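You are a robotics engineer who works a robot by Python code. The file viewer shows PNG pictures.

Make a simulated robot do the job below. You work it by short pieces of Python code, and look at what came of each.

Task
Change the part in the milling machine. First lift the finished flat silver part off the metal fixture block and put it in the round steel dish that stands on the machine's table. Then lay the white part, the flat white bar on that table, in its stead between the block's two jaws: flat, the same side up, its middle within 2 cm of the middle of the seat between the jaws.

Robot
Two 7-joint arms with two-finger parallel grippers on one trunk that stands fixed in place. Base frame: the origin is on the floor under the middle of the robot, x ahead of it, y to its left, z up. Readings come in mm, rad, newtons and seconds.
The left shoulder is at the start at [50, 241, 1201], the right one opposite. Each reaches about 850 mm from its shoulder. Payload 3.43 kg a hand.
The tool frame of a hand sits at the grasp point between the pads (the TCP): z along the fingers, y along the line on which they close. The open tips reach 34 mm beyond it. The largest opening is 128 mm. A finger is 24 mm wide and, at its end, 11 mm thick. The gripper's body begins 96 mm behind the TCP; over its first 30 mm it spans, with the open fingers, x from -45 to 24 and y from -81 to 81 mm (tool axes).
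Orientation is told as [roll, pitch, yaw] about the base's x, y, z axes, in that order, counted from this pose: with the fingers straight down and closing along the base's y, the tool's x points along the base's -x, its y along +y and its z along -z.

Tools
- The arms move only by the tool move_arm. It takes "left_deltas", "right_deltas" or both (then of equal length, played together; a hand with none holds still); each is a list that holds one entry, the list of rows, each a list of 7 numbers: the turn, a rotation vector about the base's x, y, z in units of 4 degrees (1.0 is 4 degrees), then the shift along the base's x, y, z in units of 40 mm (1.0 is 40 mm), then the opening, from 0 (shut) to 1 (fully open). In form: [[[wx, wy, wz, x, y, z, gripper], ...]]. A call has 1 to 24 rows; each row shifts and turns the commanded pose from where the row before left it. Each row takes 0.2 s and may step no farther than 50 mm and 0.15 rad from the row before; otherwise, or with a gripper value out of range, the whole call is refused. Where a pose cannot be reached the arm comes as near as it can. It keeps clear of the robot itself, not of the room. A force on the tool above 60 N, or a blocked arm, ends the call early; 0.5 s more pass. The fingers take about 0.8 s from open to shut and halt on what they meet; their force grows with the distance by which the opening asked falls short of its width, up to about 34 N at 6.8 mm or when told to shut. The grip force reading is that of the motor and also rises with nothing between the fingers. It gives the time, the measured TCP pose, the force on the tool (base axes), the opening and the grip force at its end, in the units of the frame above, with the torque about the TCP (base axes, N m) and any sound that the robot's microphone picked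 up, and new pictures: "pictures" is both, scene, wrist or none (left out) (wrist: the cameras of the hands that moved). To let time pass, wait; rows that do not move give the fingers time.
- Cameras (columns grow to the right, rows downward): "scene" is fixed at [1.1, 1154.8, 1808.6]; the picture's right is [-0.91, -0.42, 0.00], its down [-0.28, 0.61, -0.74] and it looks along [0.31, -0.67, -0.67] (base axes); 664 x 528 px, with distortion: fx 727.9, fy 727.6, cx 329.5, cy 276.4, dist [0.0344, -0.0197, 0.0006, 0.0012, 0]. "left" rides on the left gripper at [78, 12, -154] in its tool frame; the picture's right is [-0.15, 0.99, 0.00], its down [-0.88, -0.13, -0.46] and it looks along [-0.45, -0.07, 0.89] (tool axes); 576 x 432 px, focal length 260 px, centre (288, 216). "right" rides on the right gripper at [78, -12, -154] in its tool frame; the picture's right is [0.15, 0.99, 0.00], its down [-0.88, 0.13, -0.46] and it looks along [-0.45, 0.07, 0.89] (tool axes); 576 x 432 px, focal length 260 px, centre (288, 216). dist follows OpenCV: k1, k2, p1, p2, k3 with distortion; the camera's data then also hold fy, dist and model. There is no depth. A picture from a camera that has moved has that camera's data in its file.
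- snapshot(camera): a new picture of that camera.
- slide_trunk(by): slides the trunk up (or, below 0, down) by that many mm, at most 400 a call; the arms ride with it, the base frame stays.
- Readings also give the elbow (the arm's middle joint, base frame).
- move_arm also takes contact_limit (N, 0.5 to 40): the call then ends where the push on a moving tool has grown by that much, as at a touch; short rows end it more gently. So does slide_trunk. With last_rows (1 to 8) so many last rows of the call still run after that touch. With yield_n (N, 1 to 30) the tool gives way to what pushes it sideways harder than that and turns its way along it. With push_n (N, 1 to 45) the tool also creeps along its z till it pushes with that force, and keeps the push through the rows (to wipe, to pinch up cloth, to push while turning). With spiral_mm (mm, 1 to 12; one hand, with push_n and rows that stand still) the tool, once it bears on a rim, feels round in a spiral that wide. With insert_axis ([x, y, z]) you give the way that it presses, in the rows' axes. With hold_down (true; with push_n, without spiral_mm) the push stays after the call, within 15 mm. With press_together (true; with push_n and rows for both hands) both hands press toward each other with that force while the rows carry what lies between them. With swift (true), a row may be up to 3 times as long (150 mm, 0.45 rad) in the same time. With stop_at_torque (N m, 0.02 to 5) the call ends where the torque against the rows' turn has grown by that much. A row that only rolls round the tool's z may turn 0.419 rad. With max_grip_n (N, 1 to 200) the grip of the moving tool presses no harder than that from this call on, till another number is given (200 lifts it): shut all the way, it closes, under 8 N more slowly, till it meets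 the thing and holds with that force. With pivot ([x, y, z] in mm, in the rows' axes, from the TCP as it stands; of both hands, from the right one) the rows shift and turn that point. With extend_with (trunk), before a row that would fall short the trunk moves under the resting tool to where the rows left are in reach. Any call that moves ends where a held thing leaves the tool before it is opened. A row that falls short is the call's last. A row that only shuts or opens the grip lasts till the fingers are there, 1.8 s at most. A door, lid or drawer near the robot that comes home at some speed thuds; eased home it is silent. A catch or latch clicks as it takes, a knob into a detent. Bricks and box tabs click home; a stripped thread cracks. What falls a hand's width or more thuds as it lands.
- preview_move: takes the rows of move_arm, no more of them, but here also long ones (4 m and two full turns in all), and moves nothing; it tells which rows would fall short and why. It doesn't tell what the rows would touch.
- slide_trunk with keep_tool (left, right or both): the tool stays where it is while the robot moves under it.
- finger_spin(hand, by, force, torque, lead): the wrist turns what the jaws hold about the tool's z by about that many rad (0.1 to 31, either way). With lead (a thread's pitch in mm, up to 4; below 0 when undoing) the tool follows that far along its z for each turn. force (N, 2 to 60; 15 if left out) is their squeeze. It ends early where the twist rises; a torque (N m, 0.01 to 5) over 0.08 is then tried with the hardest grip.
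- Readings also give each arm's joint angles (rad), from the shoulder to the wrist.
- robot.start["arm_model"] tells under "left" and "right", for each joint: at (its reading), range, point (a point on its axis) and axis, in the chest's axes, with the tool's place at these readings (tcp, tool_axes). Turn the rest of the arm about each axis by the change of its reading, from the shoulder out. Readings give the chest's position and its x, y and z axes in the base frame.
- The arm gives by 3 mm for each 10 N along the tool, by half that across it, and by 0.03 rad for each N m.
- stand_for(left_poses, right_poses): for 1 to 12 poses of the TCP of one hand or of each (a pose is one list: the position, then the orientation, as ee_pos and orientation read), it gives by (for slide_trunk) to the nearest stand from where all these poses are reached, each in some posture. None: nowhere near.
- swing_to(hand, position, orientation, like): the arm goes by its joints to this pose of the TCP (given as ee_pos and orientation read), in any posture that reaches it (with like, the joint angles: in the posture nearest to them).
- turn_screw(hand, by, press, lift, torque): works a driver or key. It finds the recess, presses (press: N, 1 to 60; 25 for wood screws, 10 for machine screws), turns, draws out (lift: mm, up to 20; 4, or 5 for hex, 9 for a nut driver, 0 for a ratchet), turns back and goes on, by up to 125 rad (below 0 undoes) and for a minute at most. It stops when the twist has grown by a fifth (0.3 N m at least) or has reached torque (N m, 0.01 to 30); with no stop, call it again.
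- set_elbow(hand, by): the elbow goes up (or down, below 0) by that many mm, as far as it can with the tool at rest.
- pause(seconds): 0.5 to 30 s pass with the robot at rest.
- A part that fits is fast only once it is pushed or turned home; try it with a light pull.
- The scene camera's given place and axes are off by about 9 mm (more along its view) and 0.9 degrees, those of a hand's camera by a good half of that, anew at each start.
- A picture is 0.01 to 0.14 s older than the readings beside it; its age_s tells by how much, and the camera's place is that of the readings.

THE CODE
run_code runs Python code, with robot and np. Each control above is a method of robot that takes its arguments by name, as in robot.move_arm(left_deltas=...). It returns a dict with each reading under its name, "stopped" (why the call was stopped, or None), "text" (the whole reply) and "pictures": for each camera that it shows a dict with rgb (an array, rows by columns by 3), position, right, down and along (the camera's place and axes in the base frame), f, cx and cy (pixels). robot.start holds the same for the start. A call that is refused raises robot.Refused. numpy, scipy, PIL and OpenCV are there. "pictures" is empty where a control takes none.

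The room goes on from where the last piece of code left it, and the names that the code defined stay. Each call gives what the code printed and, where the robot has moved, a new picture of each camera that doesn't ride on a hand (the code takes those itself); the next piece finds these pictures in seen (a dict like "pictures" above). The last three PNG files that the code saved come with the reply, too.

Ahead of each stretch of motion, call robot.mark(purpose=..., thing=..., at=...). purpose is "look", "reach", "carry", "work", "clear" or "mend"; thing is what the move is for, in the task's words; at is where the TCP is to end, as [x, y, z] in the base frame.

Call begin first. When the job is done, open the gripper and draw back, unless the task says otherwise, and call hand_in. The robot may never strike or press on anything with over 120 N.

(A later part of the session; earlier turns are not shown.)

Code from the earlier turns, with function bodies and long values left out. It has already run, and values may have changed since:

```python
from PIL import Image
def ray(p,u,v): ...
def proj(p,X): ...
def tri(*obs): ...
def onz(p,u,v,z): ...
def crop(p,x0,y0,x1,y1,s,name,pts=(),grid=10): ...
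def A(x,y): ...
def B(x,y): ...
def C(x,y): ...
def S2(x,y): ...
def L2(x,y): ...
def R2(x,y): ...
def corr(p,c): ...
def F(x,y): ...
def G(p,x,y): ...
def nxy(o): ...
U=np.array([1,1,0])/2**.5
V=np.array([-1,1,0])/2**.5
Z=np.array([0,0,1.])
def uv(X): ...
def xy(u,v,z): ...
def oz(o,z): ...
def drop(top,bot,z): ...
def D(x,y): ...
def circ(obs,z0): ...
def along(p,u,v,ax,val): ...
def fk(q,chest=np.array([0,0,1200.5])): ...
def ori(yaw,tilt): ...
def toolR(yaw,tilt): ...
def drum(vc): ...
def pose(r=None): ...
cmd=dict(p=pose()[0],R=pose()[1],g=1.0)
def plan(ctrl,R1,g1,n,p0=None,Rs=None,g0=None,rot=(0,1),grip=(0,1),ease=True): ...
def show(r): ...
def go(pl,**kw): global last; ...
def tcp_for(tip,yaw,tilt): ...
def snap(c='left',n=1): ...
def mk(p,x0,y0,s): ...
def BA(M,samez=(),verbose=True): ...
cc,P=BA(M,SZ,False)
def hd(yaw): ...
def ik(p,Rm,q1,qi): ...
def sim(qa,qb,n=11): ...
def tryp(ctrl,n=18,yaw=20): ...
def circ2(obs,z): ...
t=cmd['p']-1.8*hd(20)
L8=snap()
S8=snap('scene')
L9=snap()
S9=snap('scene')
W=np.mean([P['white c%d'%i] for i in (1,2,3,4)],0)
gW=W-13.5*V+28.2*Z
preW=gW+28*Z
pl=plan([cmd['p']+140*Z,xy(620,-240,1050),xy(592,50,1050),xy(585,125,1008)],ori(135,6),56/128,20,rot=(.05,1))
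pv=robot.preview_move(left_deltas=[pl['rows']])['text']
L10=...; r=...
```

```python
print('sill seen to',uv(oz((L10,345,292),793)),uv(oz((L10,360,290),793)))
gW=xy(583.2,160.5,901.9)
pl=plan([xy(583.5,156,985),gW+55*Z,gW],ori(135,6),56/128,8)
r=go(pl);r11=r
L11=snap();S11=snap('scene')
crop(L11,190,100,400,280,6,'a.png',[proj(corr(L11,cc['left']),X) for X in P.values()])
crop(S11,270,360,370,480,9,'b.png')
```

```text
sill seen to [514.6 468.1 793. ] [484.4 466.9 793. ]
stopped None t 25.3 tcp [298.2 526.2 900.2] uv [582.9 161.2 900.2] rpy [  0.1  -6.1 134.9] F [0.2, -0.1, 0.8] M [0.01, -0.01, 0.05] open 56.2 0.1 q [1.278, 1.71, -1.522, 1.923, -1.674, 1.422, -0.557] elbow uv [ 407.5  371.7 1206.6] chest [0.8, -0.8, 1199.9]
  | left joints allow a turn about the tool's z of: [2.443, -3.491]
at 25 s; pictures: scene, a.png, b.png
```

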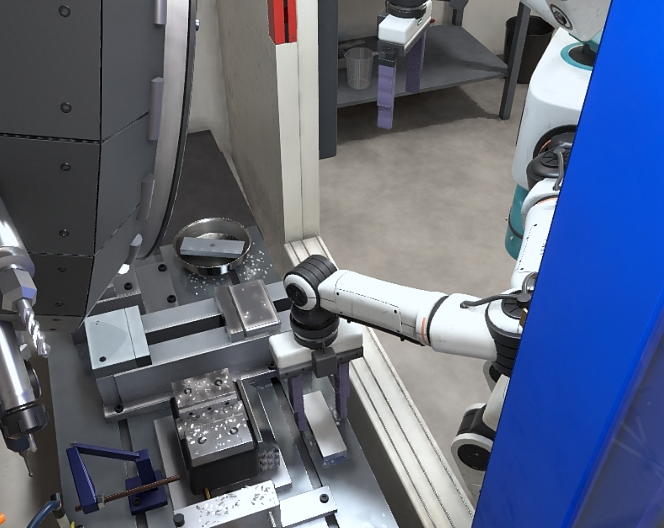

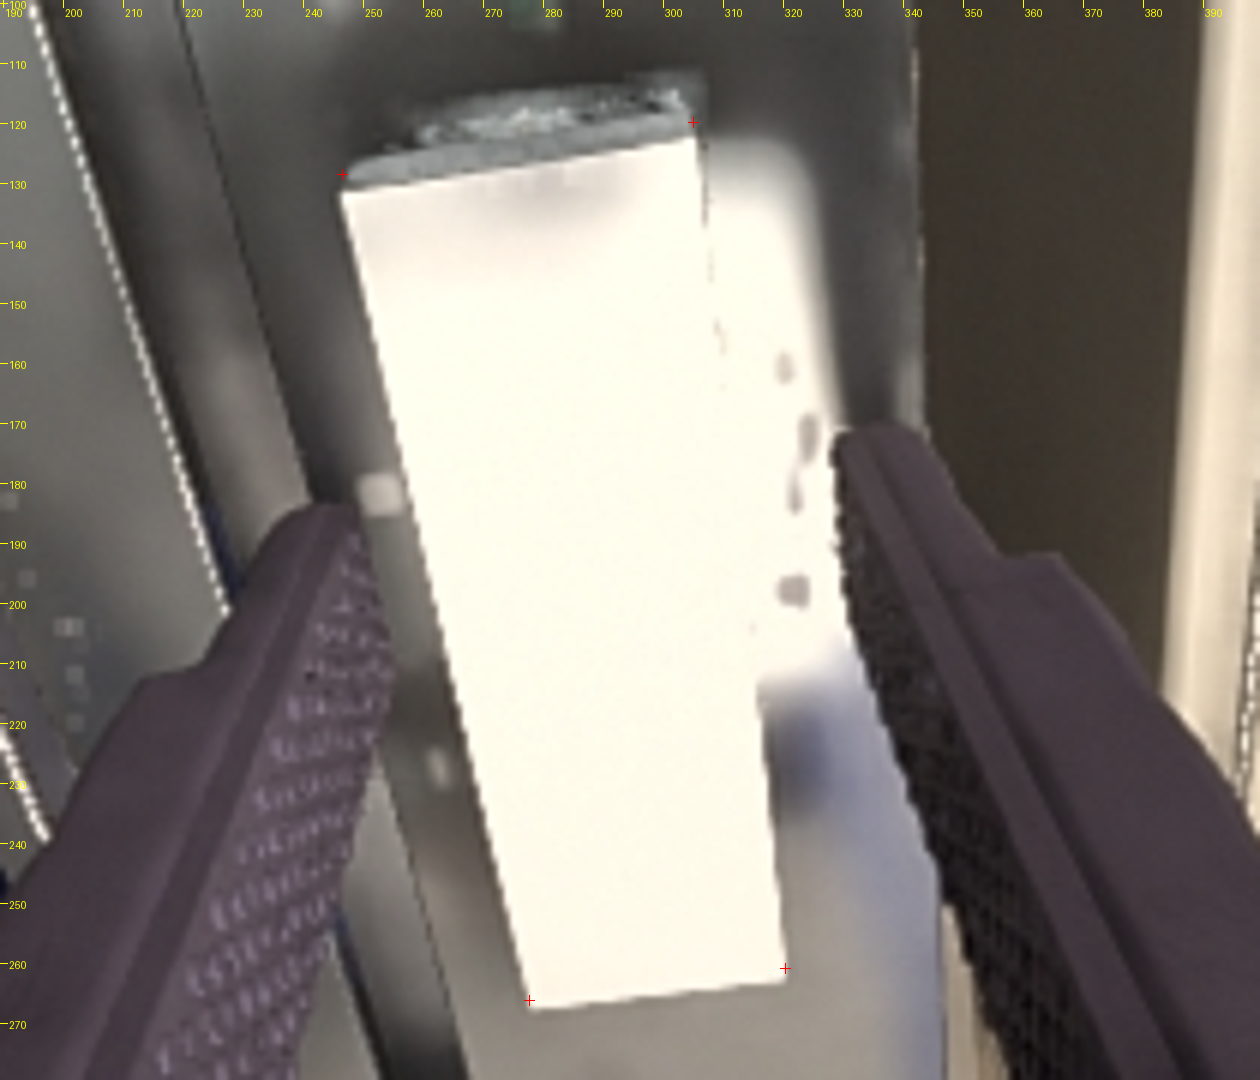

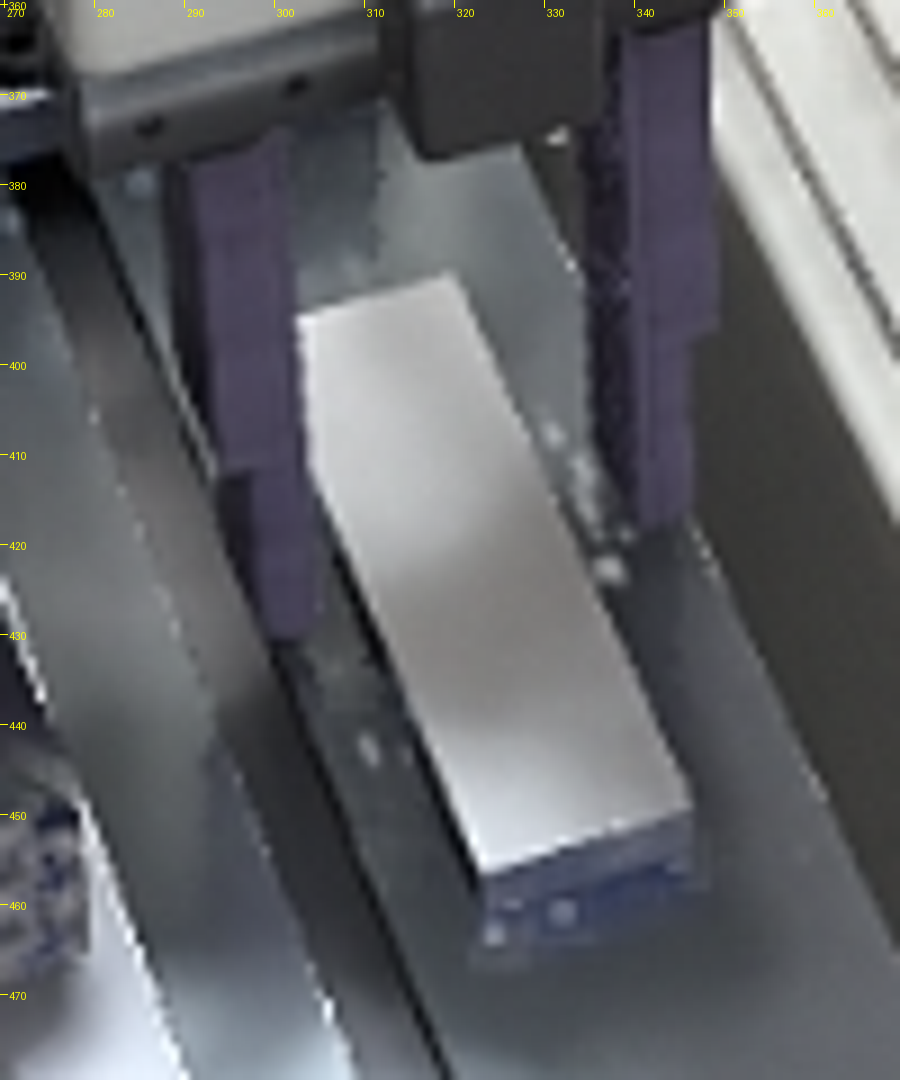

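```python
r=go(plan([cmd['p']+1.8*U+.3*Z],ori(135,6),0,1));r12=r
L12=snap()
crop(L12,190,100,400,280,6,'a.png')
seat=xy(747.5,168.9,0)
hovS=seat-13.7*U+1024*Z
pl=plan([cmd['p']+150*Z,xy(590,165,1060),xy(700,169,1060),hovS+15*Z,hovS],ori(45,6),0,17,rot=(.15,.95))
print([uv(p).tolist() for p in pl['ps']],np.abs(np.array(pl['rows'])).max(0),135+4*np.cumsum(np.array(pl['rows'])[:,2]).round(1))
```

```text
stopped None t 26.4 tcp [300.1 525.8 901.8] uv [584.  159.6 901.8] rpy [  0.2  -6.1 134.9] F [0.0, 0.1, -0.5] M [0.01, 0.01, 0.02] open 37.3 34.0 q [1.278, 1.707, -1.518, 1.913, -1.67, 1.428, -0.565] elbow uv [ 409.3  369.6 1208.5] chest [0.8, -0.8, 1199.9]
  | left joints allow a turn about the tool's z of: [2.443, -3.491]
[[585.0, 160.5, 902.2], [585.0, 160.5, 908.9], [585.0, 160.5, 919.2], [585.2, 160.6, 932.5], [585.6, 160.7, 948.4], [586.5, 160.9, 966.3], [588.7, 161.3, 985.8], [593.3, 162.0, 1006.1], [602.6, 162.9, 1025.3], [618.5, 164.2, 1039.9], [638.4, 165.5, 1047.5], [659.0, 166.6, 1050.0], [678.6, 167.4, 1049.3], [696.3, 168.0, 1046.6], [711.6, 168.5, 1042.3], [723.7, 168.8, 1036.8], [731.5, 168.9, 1030.2], [733.8, 168.9, 1024.0]] [0.         0.         2.23145227 0.34505967 0.38287219 0.50614809 0.        ] [135.  135.  135.  133.  125.4 117.4 109.  100.2  91.   82.2  73.8  65.8  58.2  51.8  46.2  45.   45. ]
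at 26 s; pictures: scene, a.png
```

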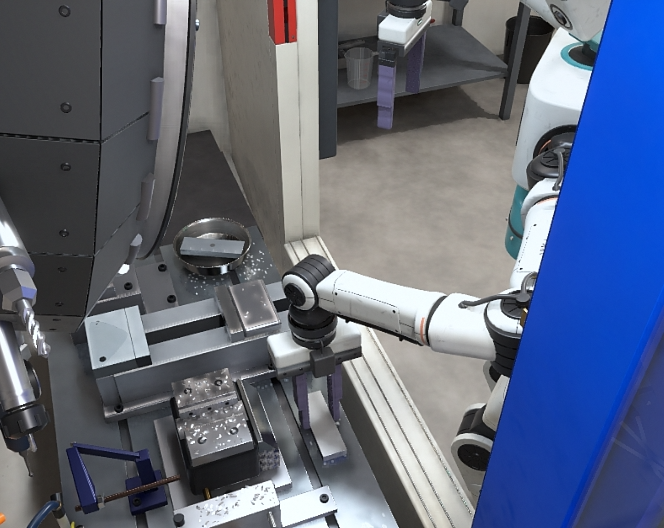

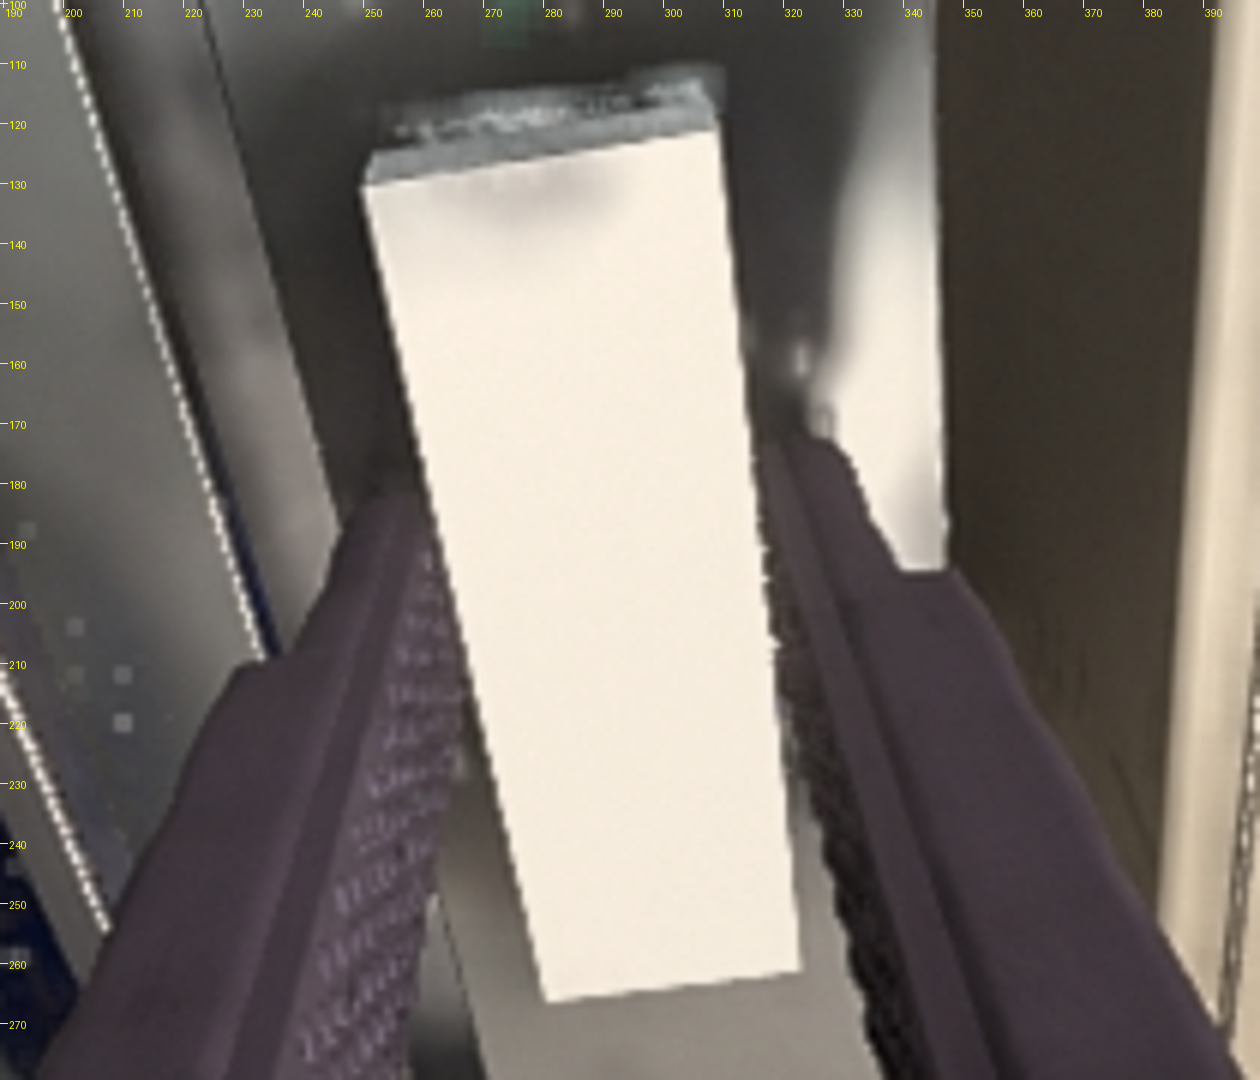

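```python
hovS=seat-12.8*U+1020*Z
robot.mark(purpose='carry',thing='white part',at=[float(a) for a in hovS-14*Z])
pl=plan([cmd['p']+140*Z,xy(590,165,1050),xy(700,169,1050),hovS+15*Z,hovS],ori(45,6),0,18,rot=(.12,.95))
pv=robot.preview_move(left_deltas=[pl['rows']+[[0,0,0,0,0,-.4,0]]])['text'];print(pv)
if 'every row' in pv:
    r=go(pl);r13=r
    L13=snap();S13=snap('scene')
    crop(L13,180,100,400,280,6,'a.png',[proj(corr(L13,cc['left']),P[k]) for k in P if 'jaw' in k])
    crop(S13,150,330,290,480,8,'b.png')
```

```text
every row is in reach
stopped stopped in row 8 (left hand): the held thing left the tool; the commanded pose is now the measured one t 28.3 tcp [ 304.9  535.  1005.2] uv [ 593.9  162.7 1005.2] rpy [  0.3  -6.2 105.1] F [0.3, -0.6, -0.9] M [-0.01, 0.04, 0.02] open 23.9 0.1 q [1.442, 1.742, -1.33, 1.936, -1.607, 1.723, -1.121] elbow uv [ 400.5  375.2 1209.2] chest [0.7, -1.0, 1199.7]
  | left joints allow a turn about the tool's z of: [1.745, -4.014]
  | stopped in row 8 (left hand): the held thing left the tool; the commanded pose is now the measured one
at 28 s; pictures: scene, a.png, b.png
```

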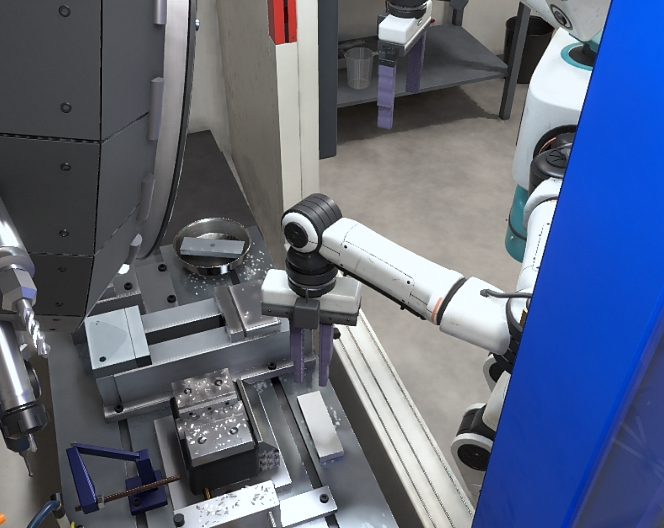

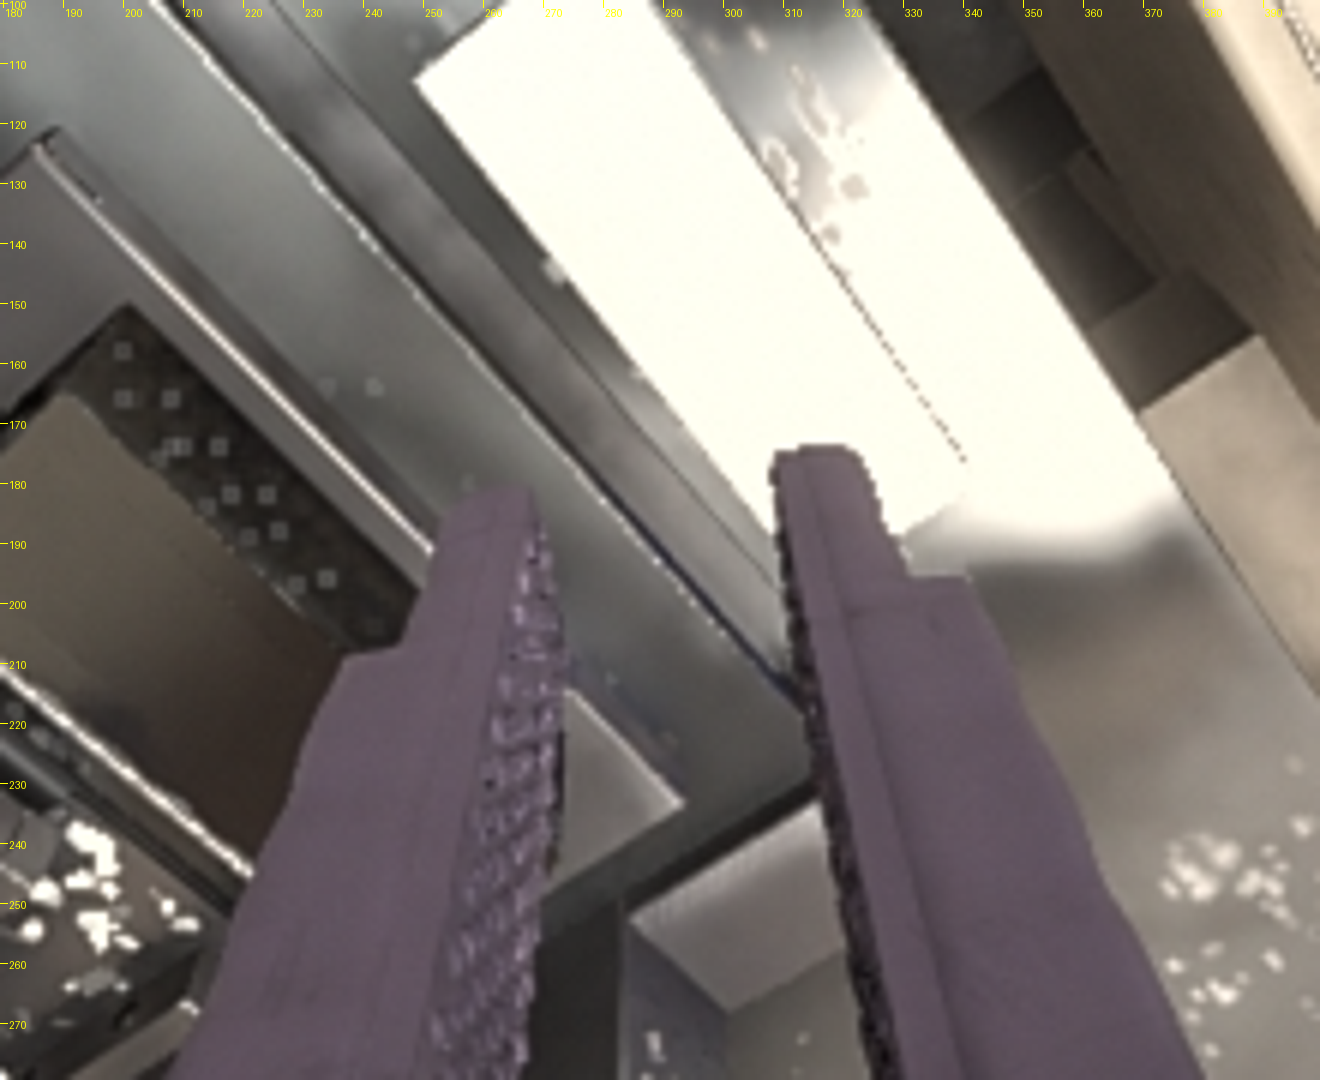

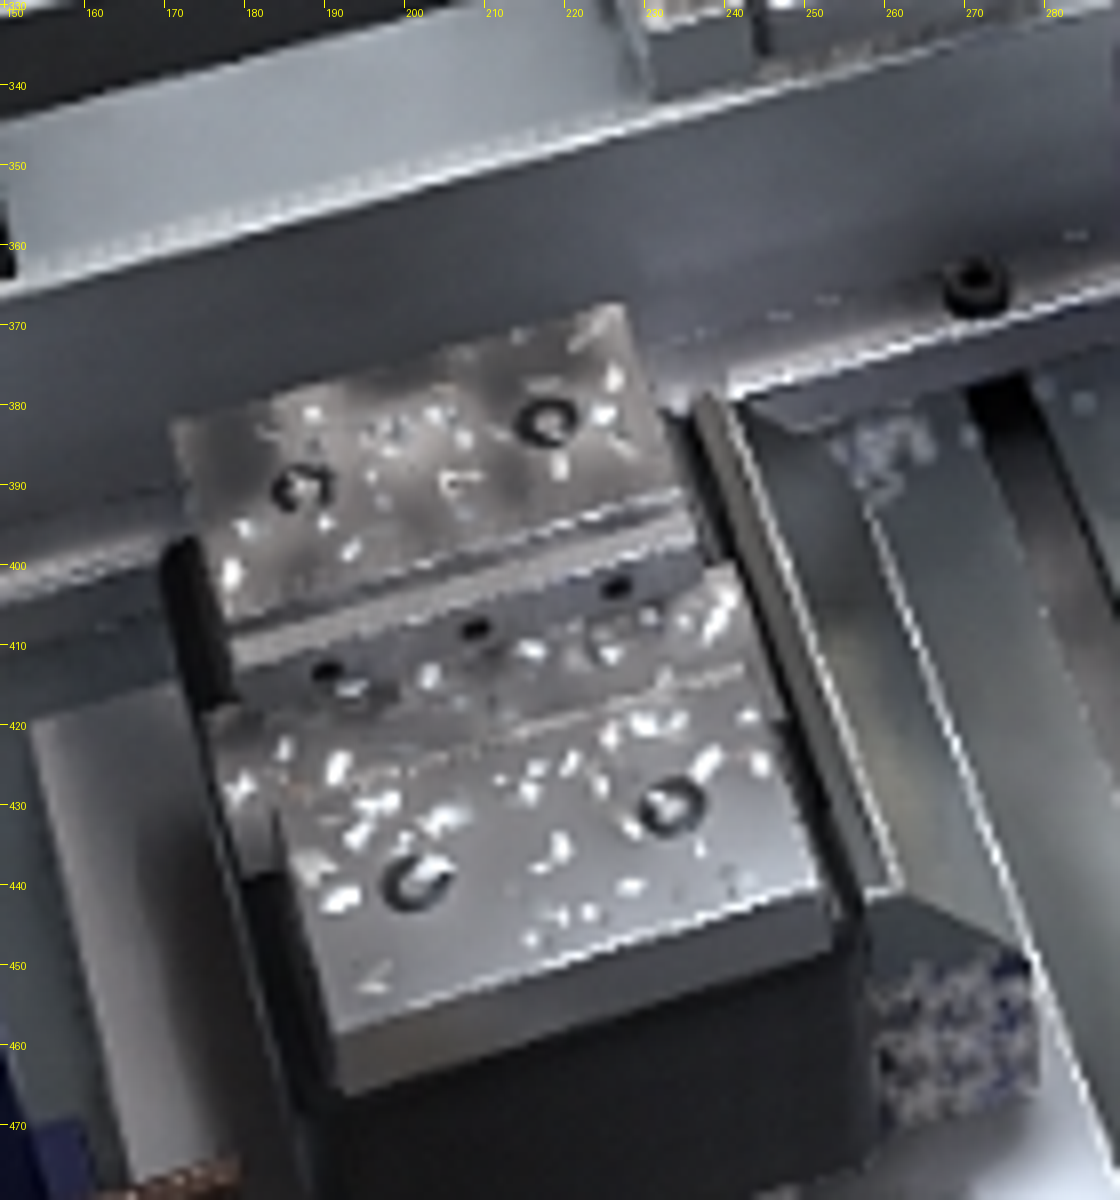

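```python
S13=snap('scene',4);L13=snap('left',3)
crop(S13,280,375,360,475,10,'b.png',[proj(corr(S13,cc['scene']),P[k]) for k in P if 'white' in k])
g=dict(L13);g['rgb']=(255*(g['rgb']/255.)**3).astype(np.uint8)
crop(g,230,75,370,215,8,'a.png',[proj(corr(L13,cc['left']),P[k]) for k in P if 'white' in k])
```

```text
at 28 s; pictures: b.png, a.png
```

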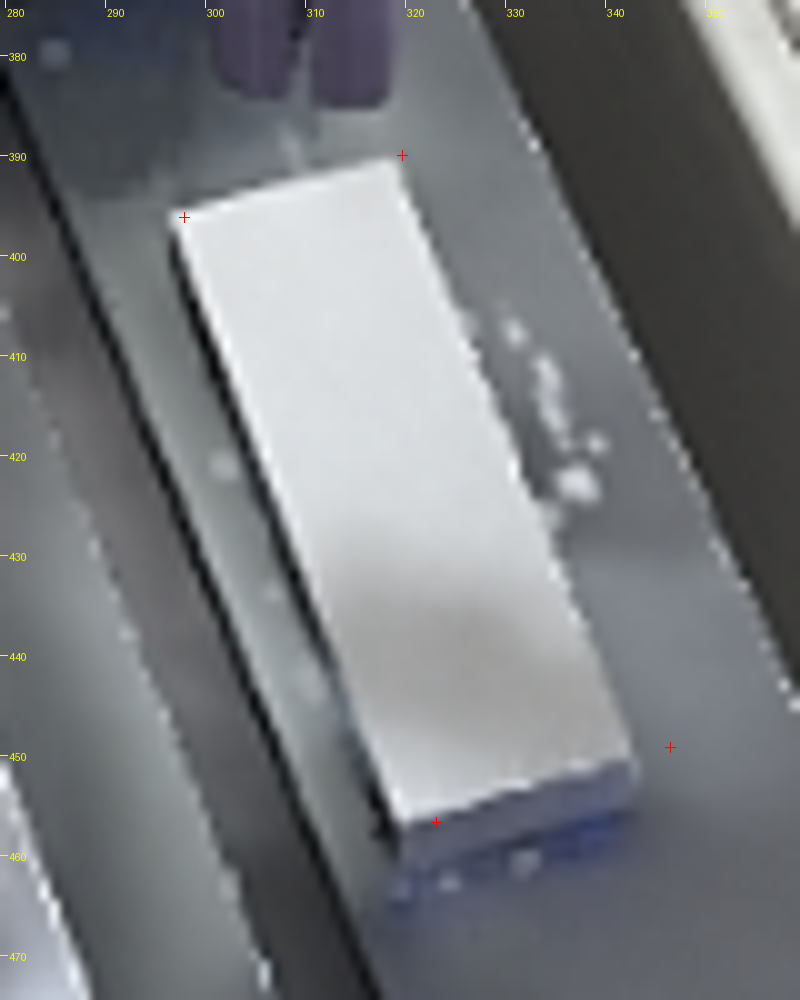

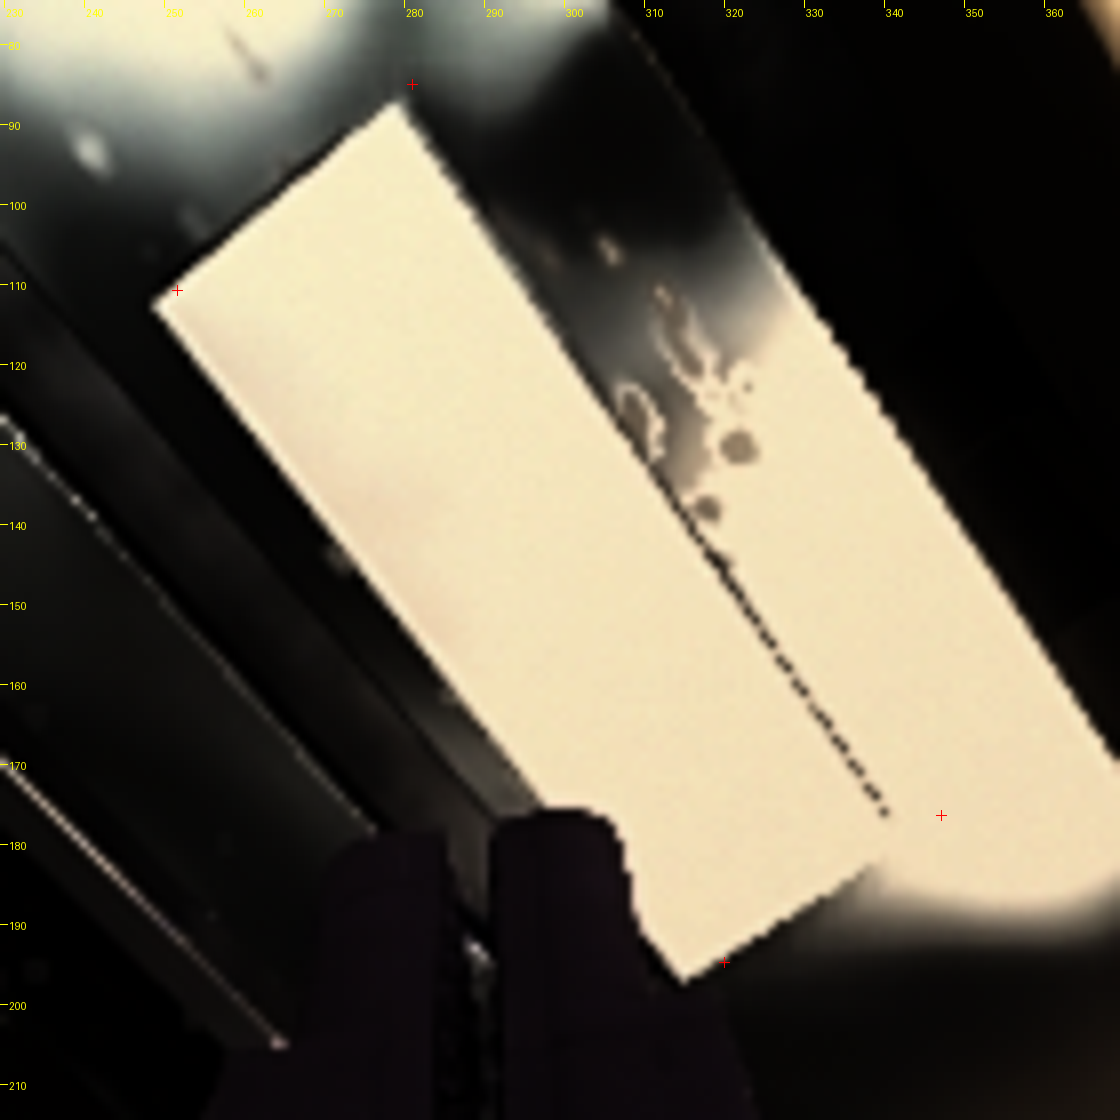

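```python
a13=mk(L13,230,75,8);s13=mk(S13,280,375,10)
def barpose(cs):
    cs=np.array(cs);d=(cs[2]+cs[3]-cs[0]-cs[1])/2
    return cs.mean(0),np.degrees(np.arctan2(d[1],d[0])),np.linalg.norm(d)
c1_,y1,l1=barpose([oz(a13(*q),873.7) for q in [(150,305),(399,97),(900,845),(684,986)]])
c2_,y2,l2=barpose([oz(s13(*q),873.7) for q in [(168,214),(395,155),(637,755),(398,824)]])
print(uv(c1_),y1,l1,uv(c2_),y2,l2)
yW=(y1+y2)/2;W2=(c1_+c2_)/2+0.7*U
gW=W2-6.5*hd(yW);gW[2]=898.8
robot.mark(purpose='mend',thing='white part',at=[float(a) for a in gW])
cmd['g']=56/128
pl=plan([gW+65*Z,gW+14*Z],ori(yW,4),56/128,7,rot=(0,.85))
r=go(pl)
r=go(plan([gW],ori(yW,4),56/128,3),contact_limit=5);r14=r;print(uv(gW))
L14=snap();S14=snap('scene')
crop(L14,190,90,400,280,6,'a.png')
crop(S14,270,360,370,480,9,'b.png')
```

```text
[588.2 174.2 873.7] 132.88735816599888 119.9227526951053 [586.7 173.3 873.7] 133.13631830767437 119.50117518066543
stopped None t 30.3 tcp [298.3 536.4 912.8] uv [590.2 168.4 912.8] rpy [  0.2  -4.1 133. ] F [-0.3, -0.7, 0.4] M [0.0, -0.01, -0.03] open 55.8 0.2 q [1.293, 1.747, -1.501, 1.901, -1.632, 1.421, -0.658] elbow uv [ 399.4  377.2 1210.5] chest [0.7, -0.8, 1199.7]
  | left joints allow a turn about the tool's z of: [2.269, -3.665]
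stopped None t 31.5 tcp [297.9 534.4 898.2] uv [588.5 167.2 898.2] rpy [  0.2  -4.  132.9] F [0.1, -1.3, 0.4] M [0.0, -0.02, 0.01] open 55.8 0.1 q [1.271, 1.737, -1.524, 1.894, -1.644, 1.377, -0.649] elbow uv [ 399.7  373.  1209.2] chest [0.8, -0.8, 1199.7]
  | left joints allow a turn about the tool's z of: [2.269, -3.665]
[587.9 167.3 898.8]
at 31 s; pictures: scene, a.png, b.png
```

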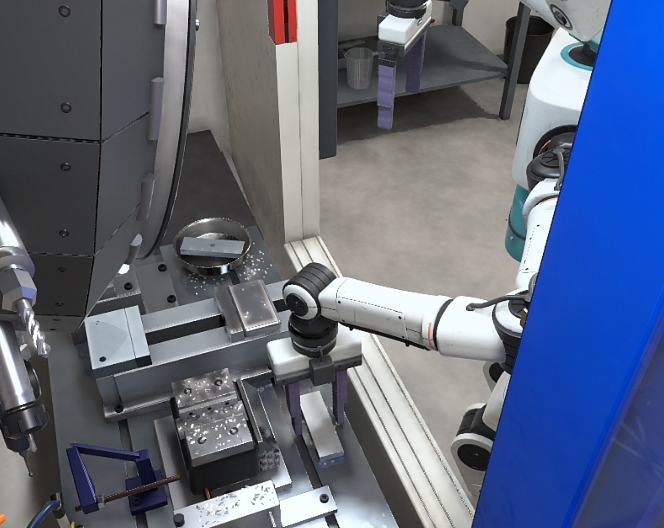

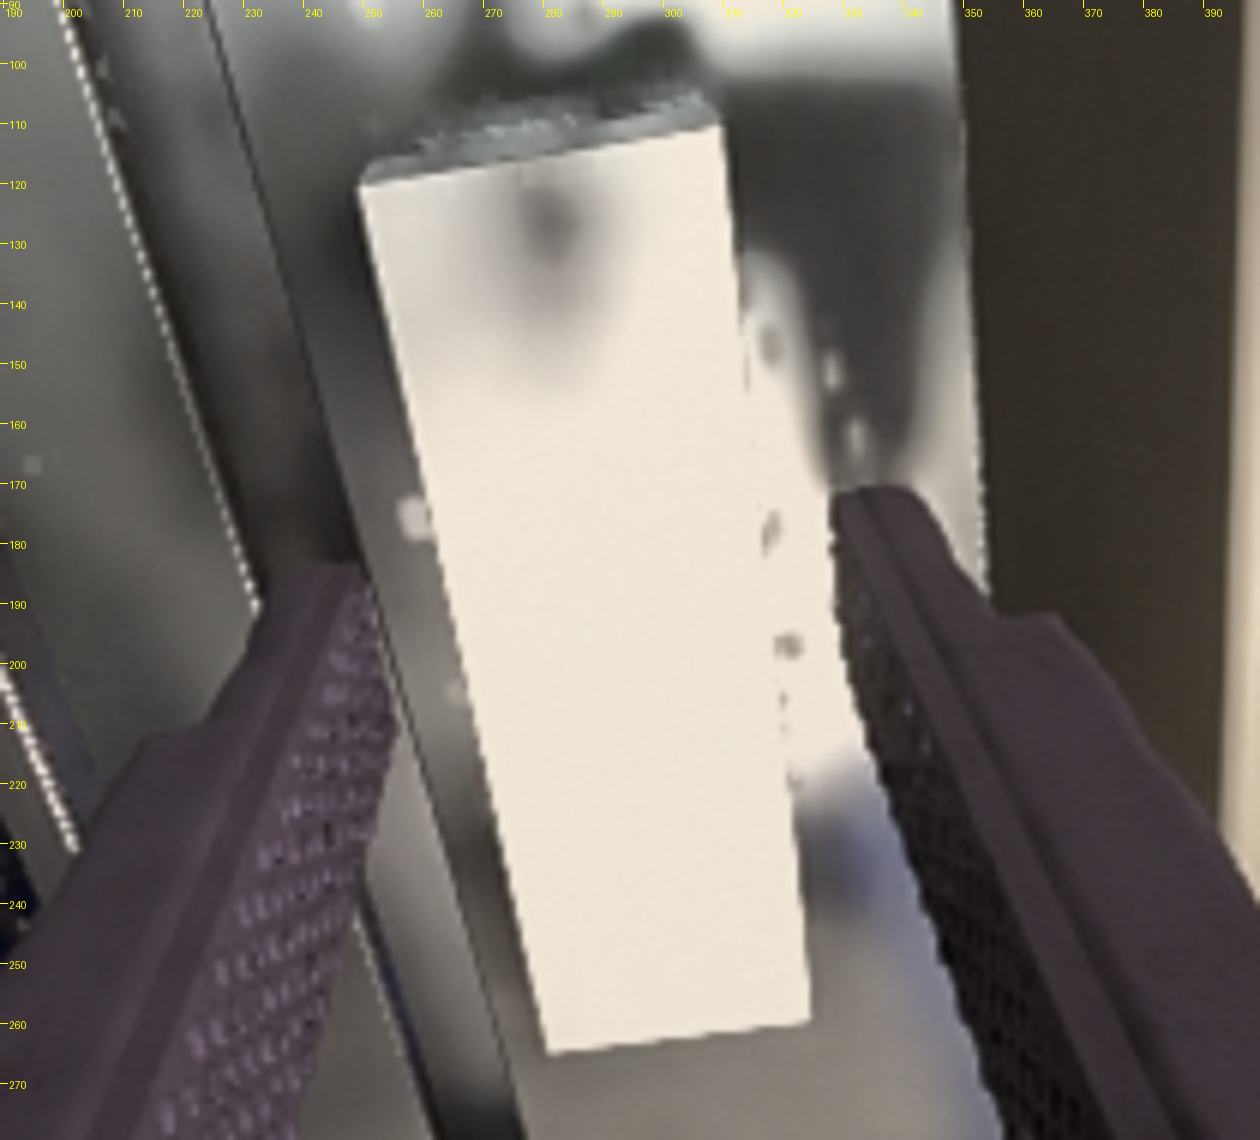

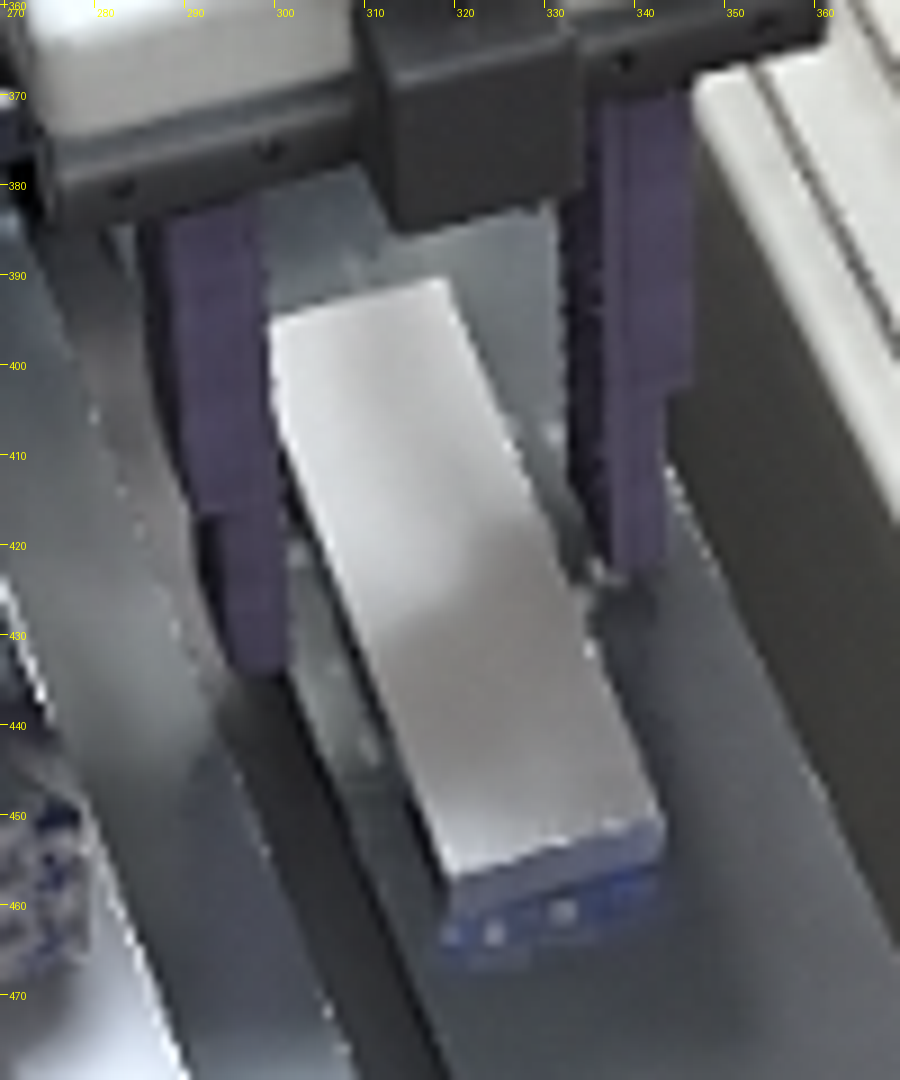

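```python
r=go(plan([cmd['p']-.9*Z],ori(yW,4),0,1));r15=r
L15=snap()
robot.mark(purpose='carry',thing='white part',at=[float(a) for a in seat-6.5*U+1004*Z])
r=go(plan([cmd['p']+28*Z],ori(yW,4),0,5));r16=r
L16=snap()
crop(L15,190,90,400,280,6,'a.png')
crop(L16,190,90,400,280,6,'b.png')
```

```text
stopped None t 32.6 tcp [298.4 534.6 898.1] uv [589.  167.  898.1] rpy [  0.1  -4.1 133. ] F [0.5, 0.9, 2.5] M [-0.03, 0.07, -0.02] open 37.5 34.1 q [1.269, 1.737, -1.522, 1.894, -1.648, 1.375, -0.648] elbow uv [ 399.7  373.  1209.2] chest [0.7, -0.9, 1199.7]
  | left joints allow a turn about the tool's z of: [2.269, -3.665]
stopped None t 34.0 tcp [297.4 535.7 926.1] uv [589.1 168.5 926.1] rpy [  0.1  -4.  133. ] F [0.7, 0.7, -1.4] M [0.01, -0.02, 0.01] open 37.5 33.9 q [1.293, 1.759, -1.461, 1.915, -1.621, 1.456, -0.654] elbow uv [ 396.9  380.1 1209.6] chest [0.8, -0.7, 1199.7]
  | left joints allow a turn about the tool's z of: [2.269, -3.665]
at 34 s; pictures: scene, a.png, b.png
```

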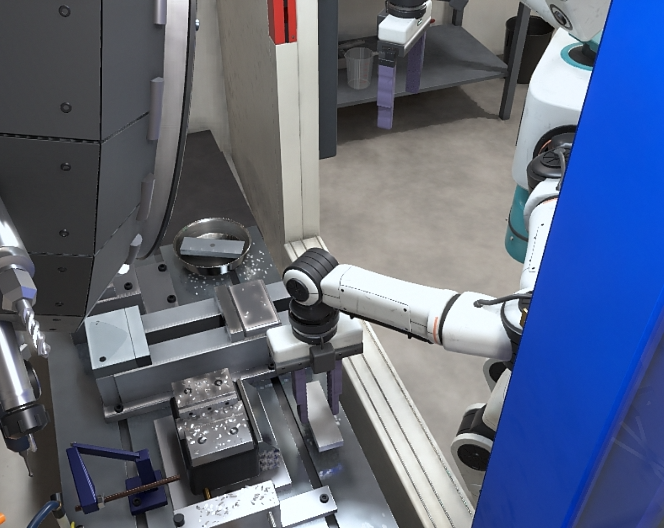

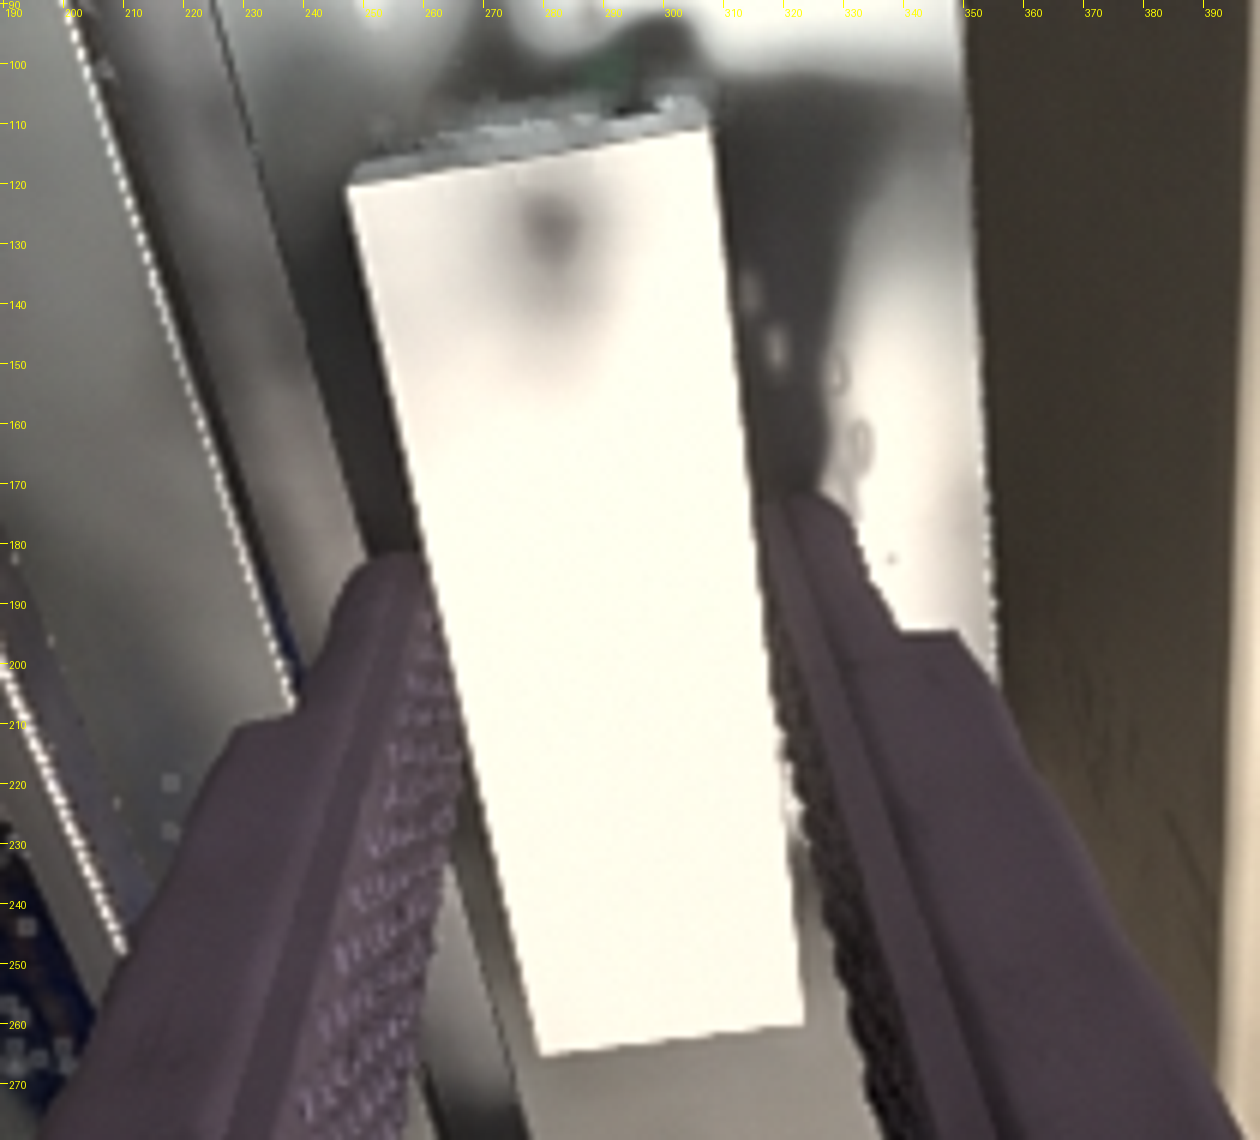

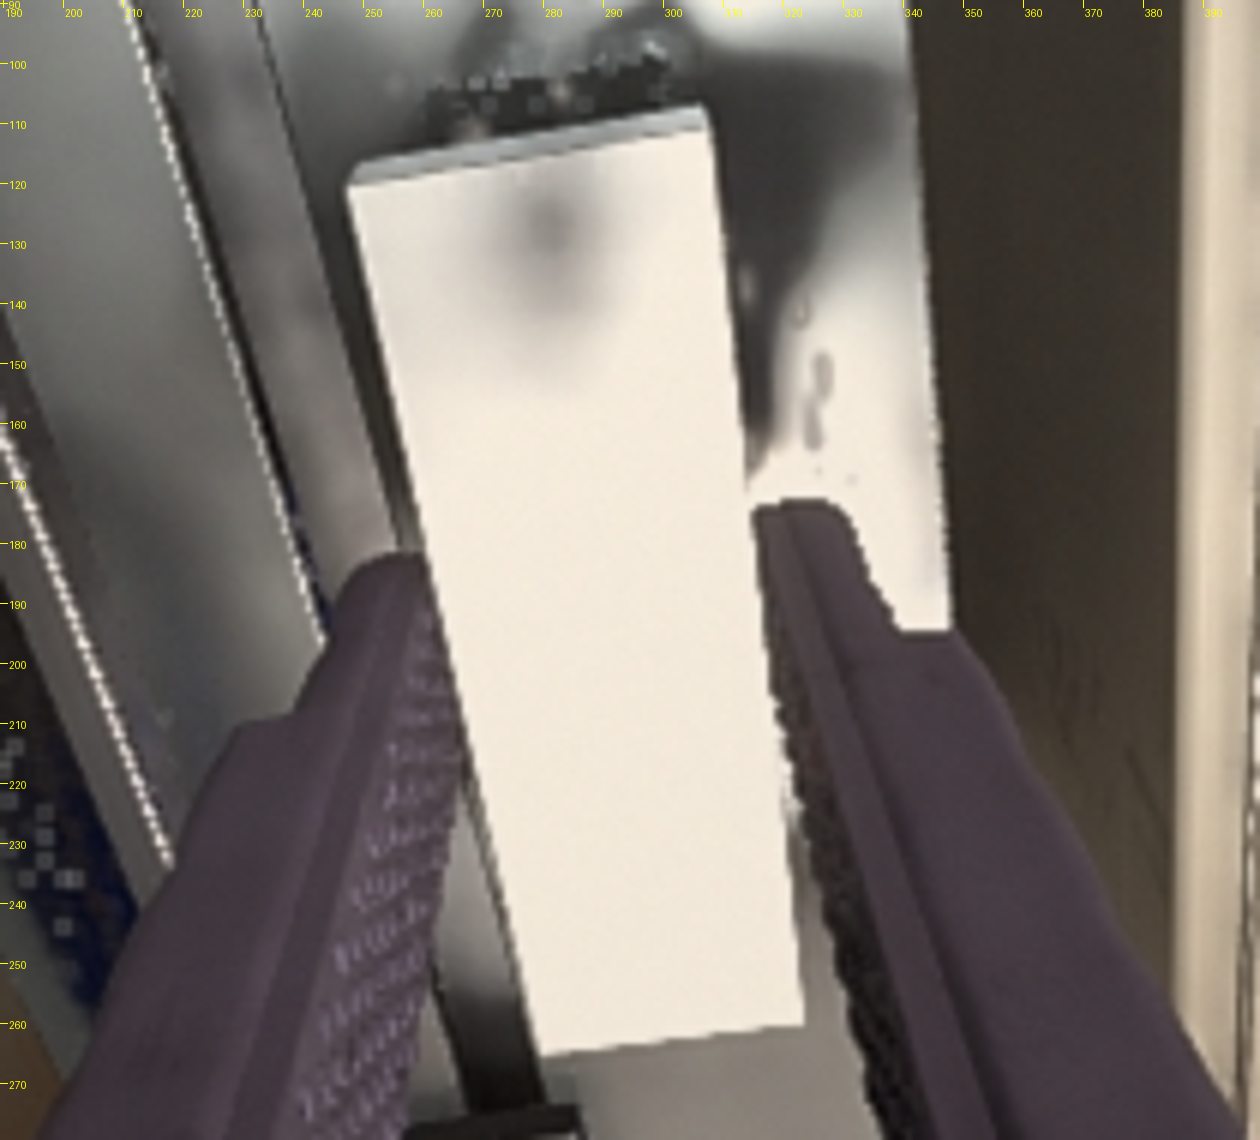

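```python
hovS=seat-7*U+1016*Z
pl=plan([cmd['p']+100*Z,xy(600,168,1040),xy(700,169,1035),hovS+10*Z,hovS],ori(45,4),0,20,rot=(.03,.95))
print([uv(p).tolist() for p in pl['ps']],yW+4*np.cumsum(np.array(pl['rows'])[:,2]).round(1))
pv=robot.preview_move(left_deltas=[pl['rows']+[[0,0,0,0,0,-.4,0]]])['text'];print(pv)
if 'every row' in pv:
    r=go(pl);r17=r
    L17=snap('left',3);S17=snap('scene',3)
    crop(L17,180,90,400,280,6,'a.png',[proj(corr(L17,cc['left']),P[k]) for k in P if 'jaw' in k])
    crop(S17,150,330,290,480,8,'b.png')
```

```text
[[587.9, 167.3, 925.9], [587.9, 167.3, 930.5], [588.0, 167.3, 937.4], [588.2, 167.3, 946.1], [588.7, 167.3, 956.6], [589.8, 167.3, 968.4], [592.1, 167.4, 981.4], [596.4, 167.5, 994.8], [604.0, 167.7, 1007.5], [615.3, 167.8, 1017.6], [629.3, 168.0, 1024.4], [644.4, 168.2, 1028.2], [659.6, 168.4, 1030.1], [674.4, 168.5, 1030.6], [688.5, 168.6, 1030.2], [701.6, 168.7, 1029.1], [713.4, 168.8, 1027.4], [723.6, 168.9, 1025.3], [732.0, 168.9, 1022.8], [738.1, 168.9, 1019.8], [740.5, 168.9, 1016.0]] [133.01183824 131.01183824 127.41183824 123.01183824 118.21183824 112.61183824 107.01183824 101.01183824  94.61183824  88.21183824  81.41183824  75.41183824  69.01183824  63.41183824  57.81183824
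  53.01183824  48.61183824  45.01183824  45.01183824  45.01183824]
every row is in reach
stopped None t 38.3 tcp [ 406.5  643.6 1015.9] uv [ 742.5  167.7 1015.9] rpy [ 0.1 -3.9 44.9] F [-0.5, 0.2, -1.8] M [-0.01, -0.01, 0.0] open 37.5 33.7 q [1.421, 1.431, -1.215, 1.213, -1.7, 1.7, -2.594] elbow uv [ 464.4  307.7 1196.3] chest [1.0, -0.7, 1199.8]
  | left joints allow a turn about the tool's z of: [0.349, -5.585]
at 38 s; pictures: scene, a.png, b.png
```

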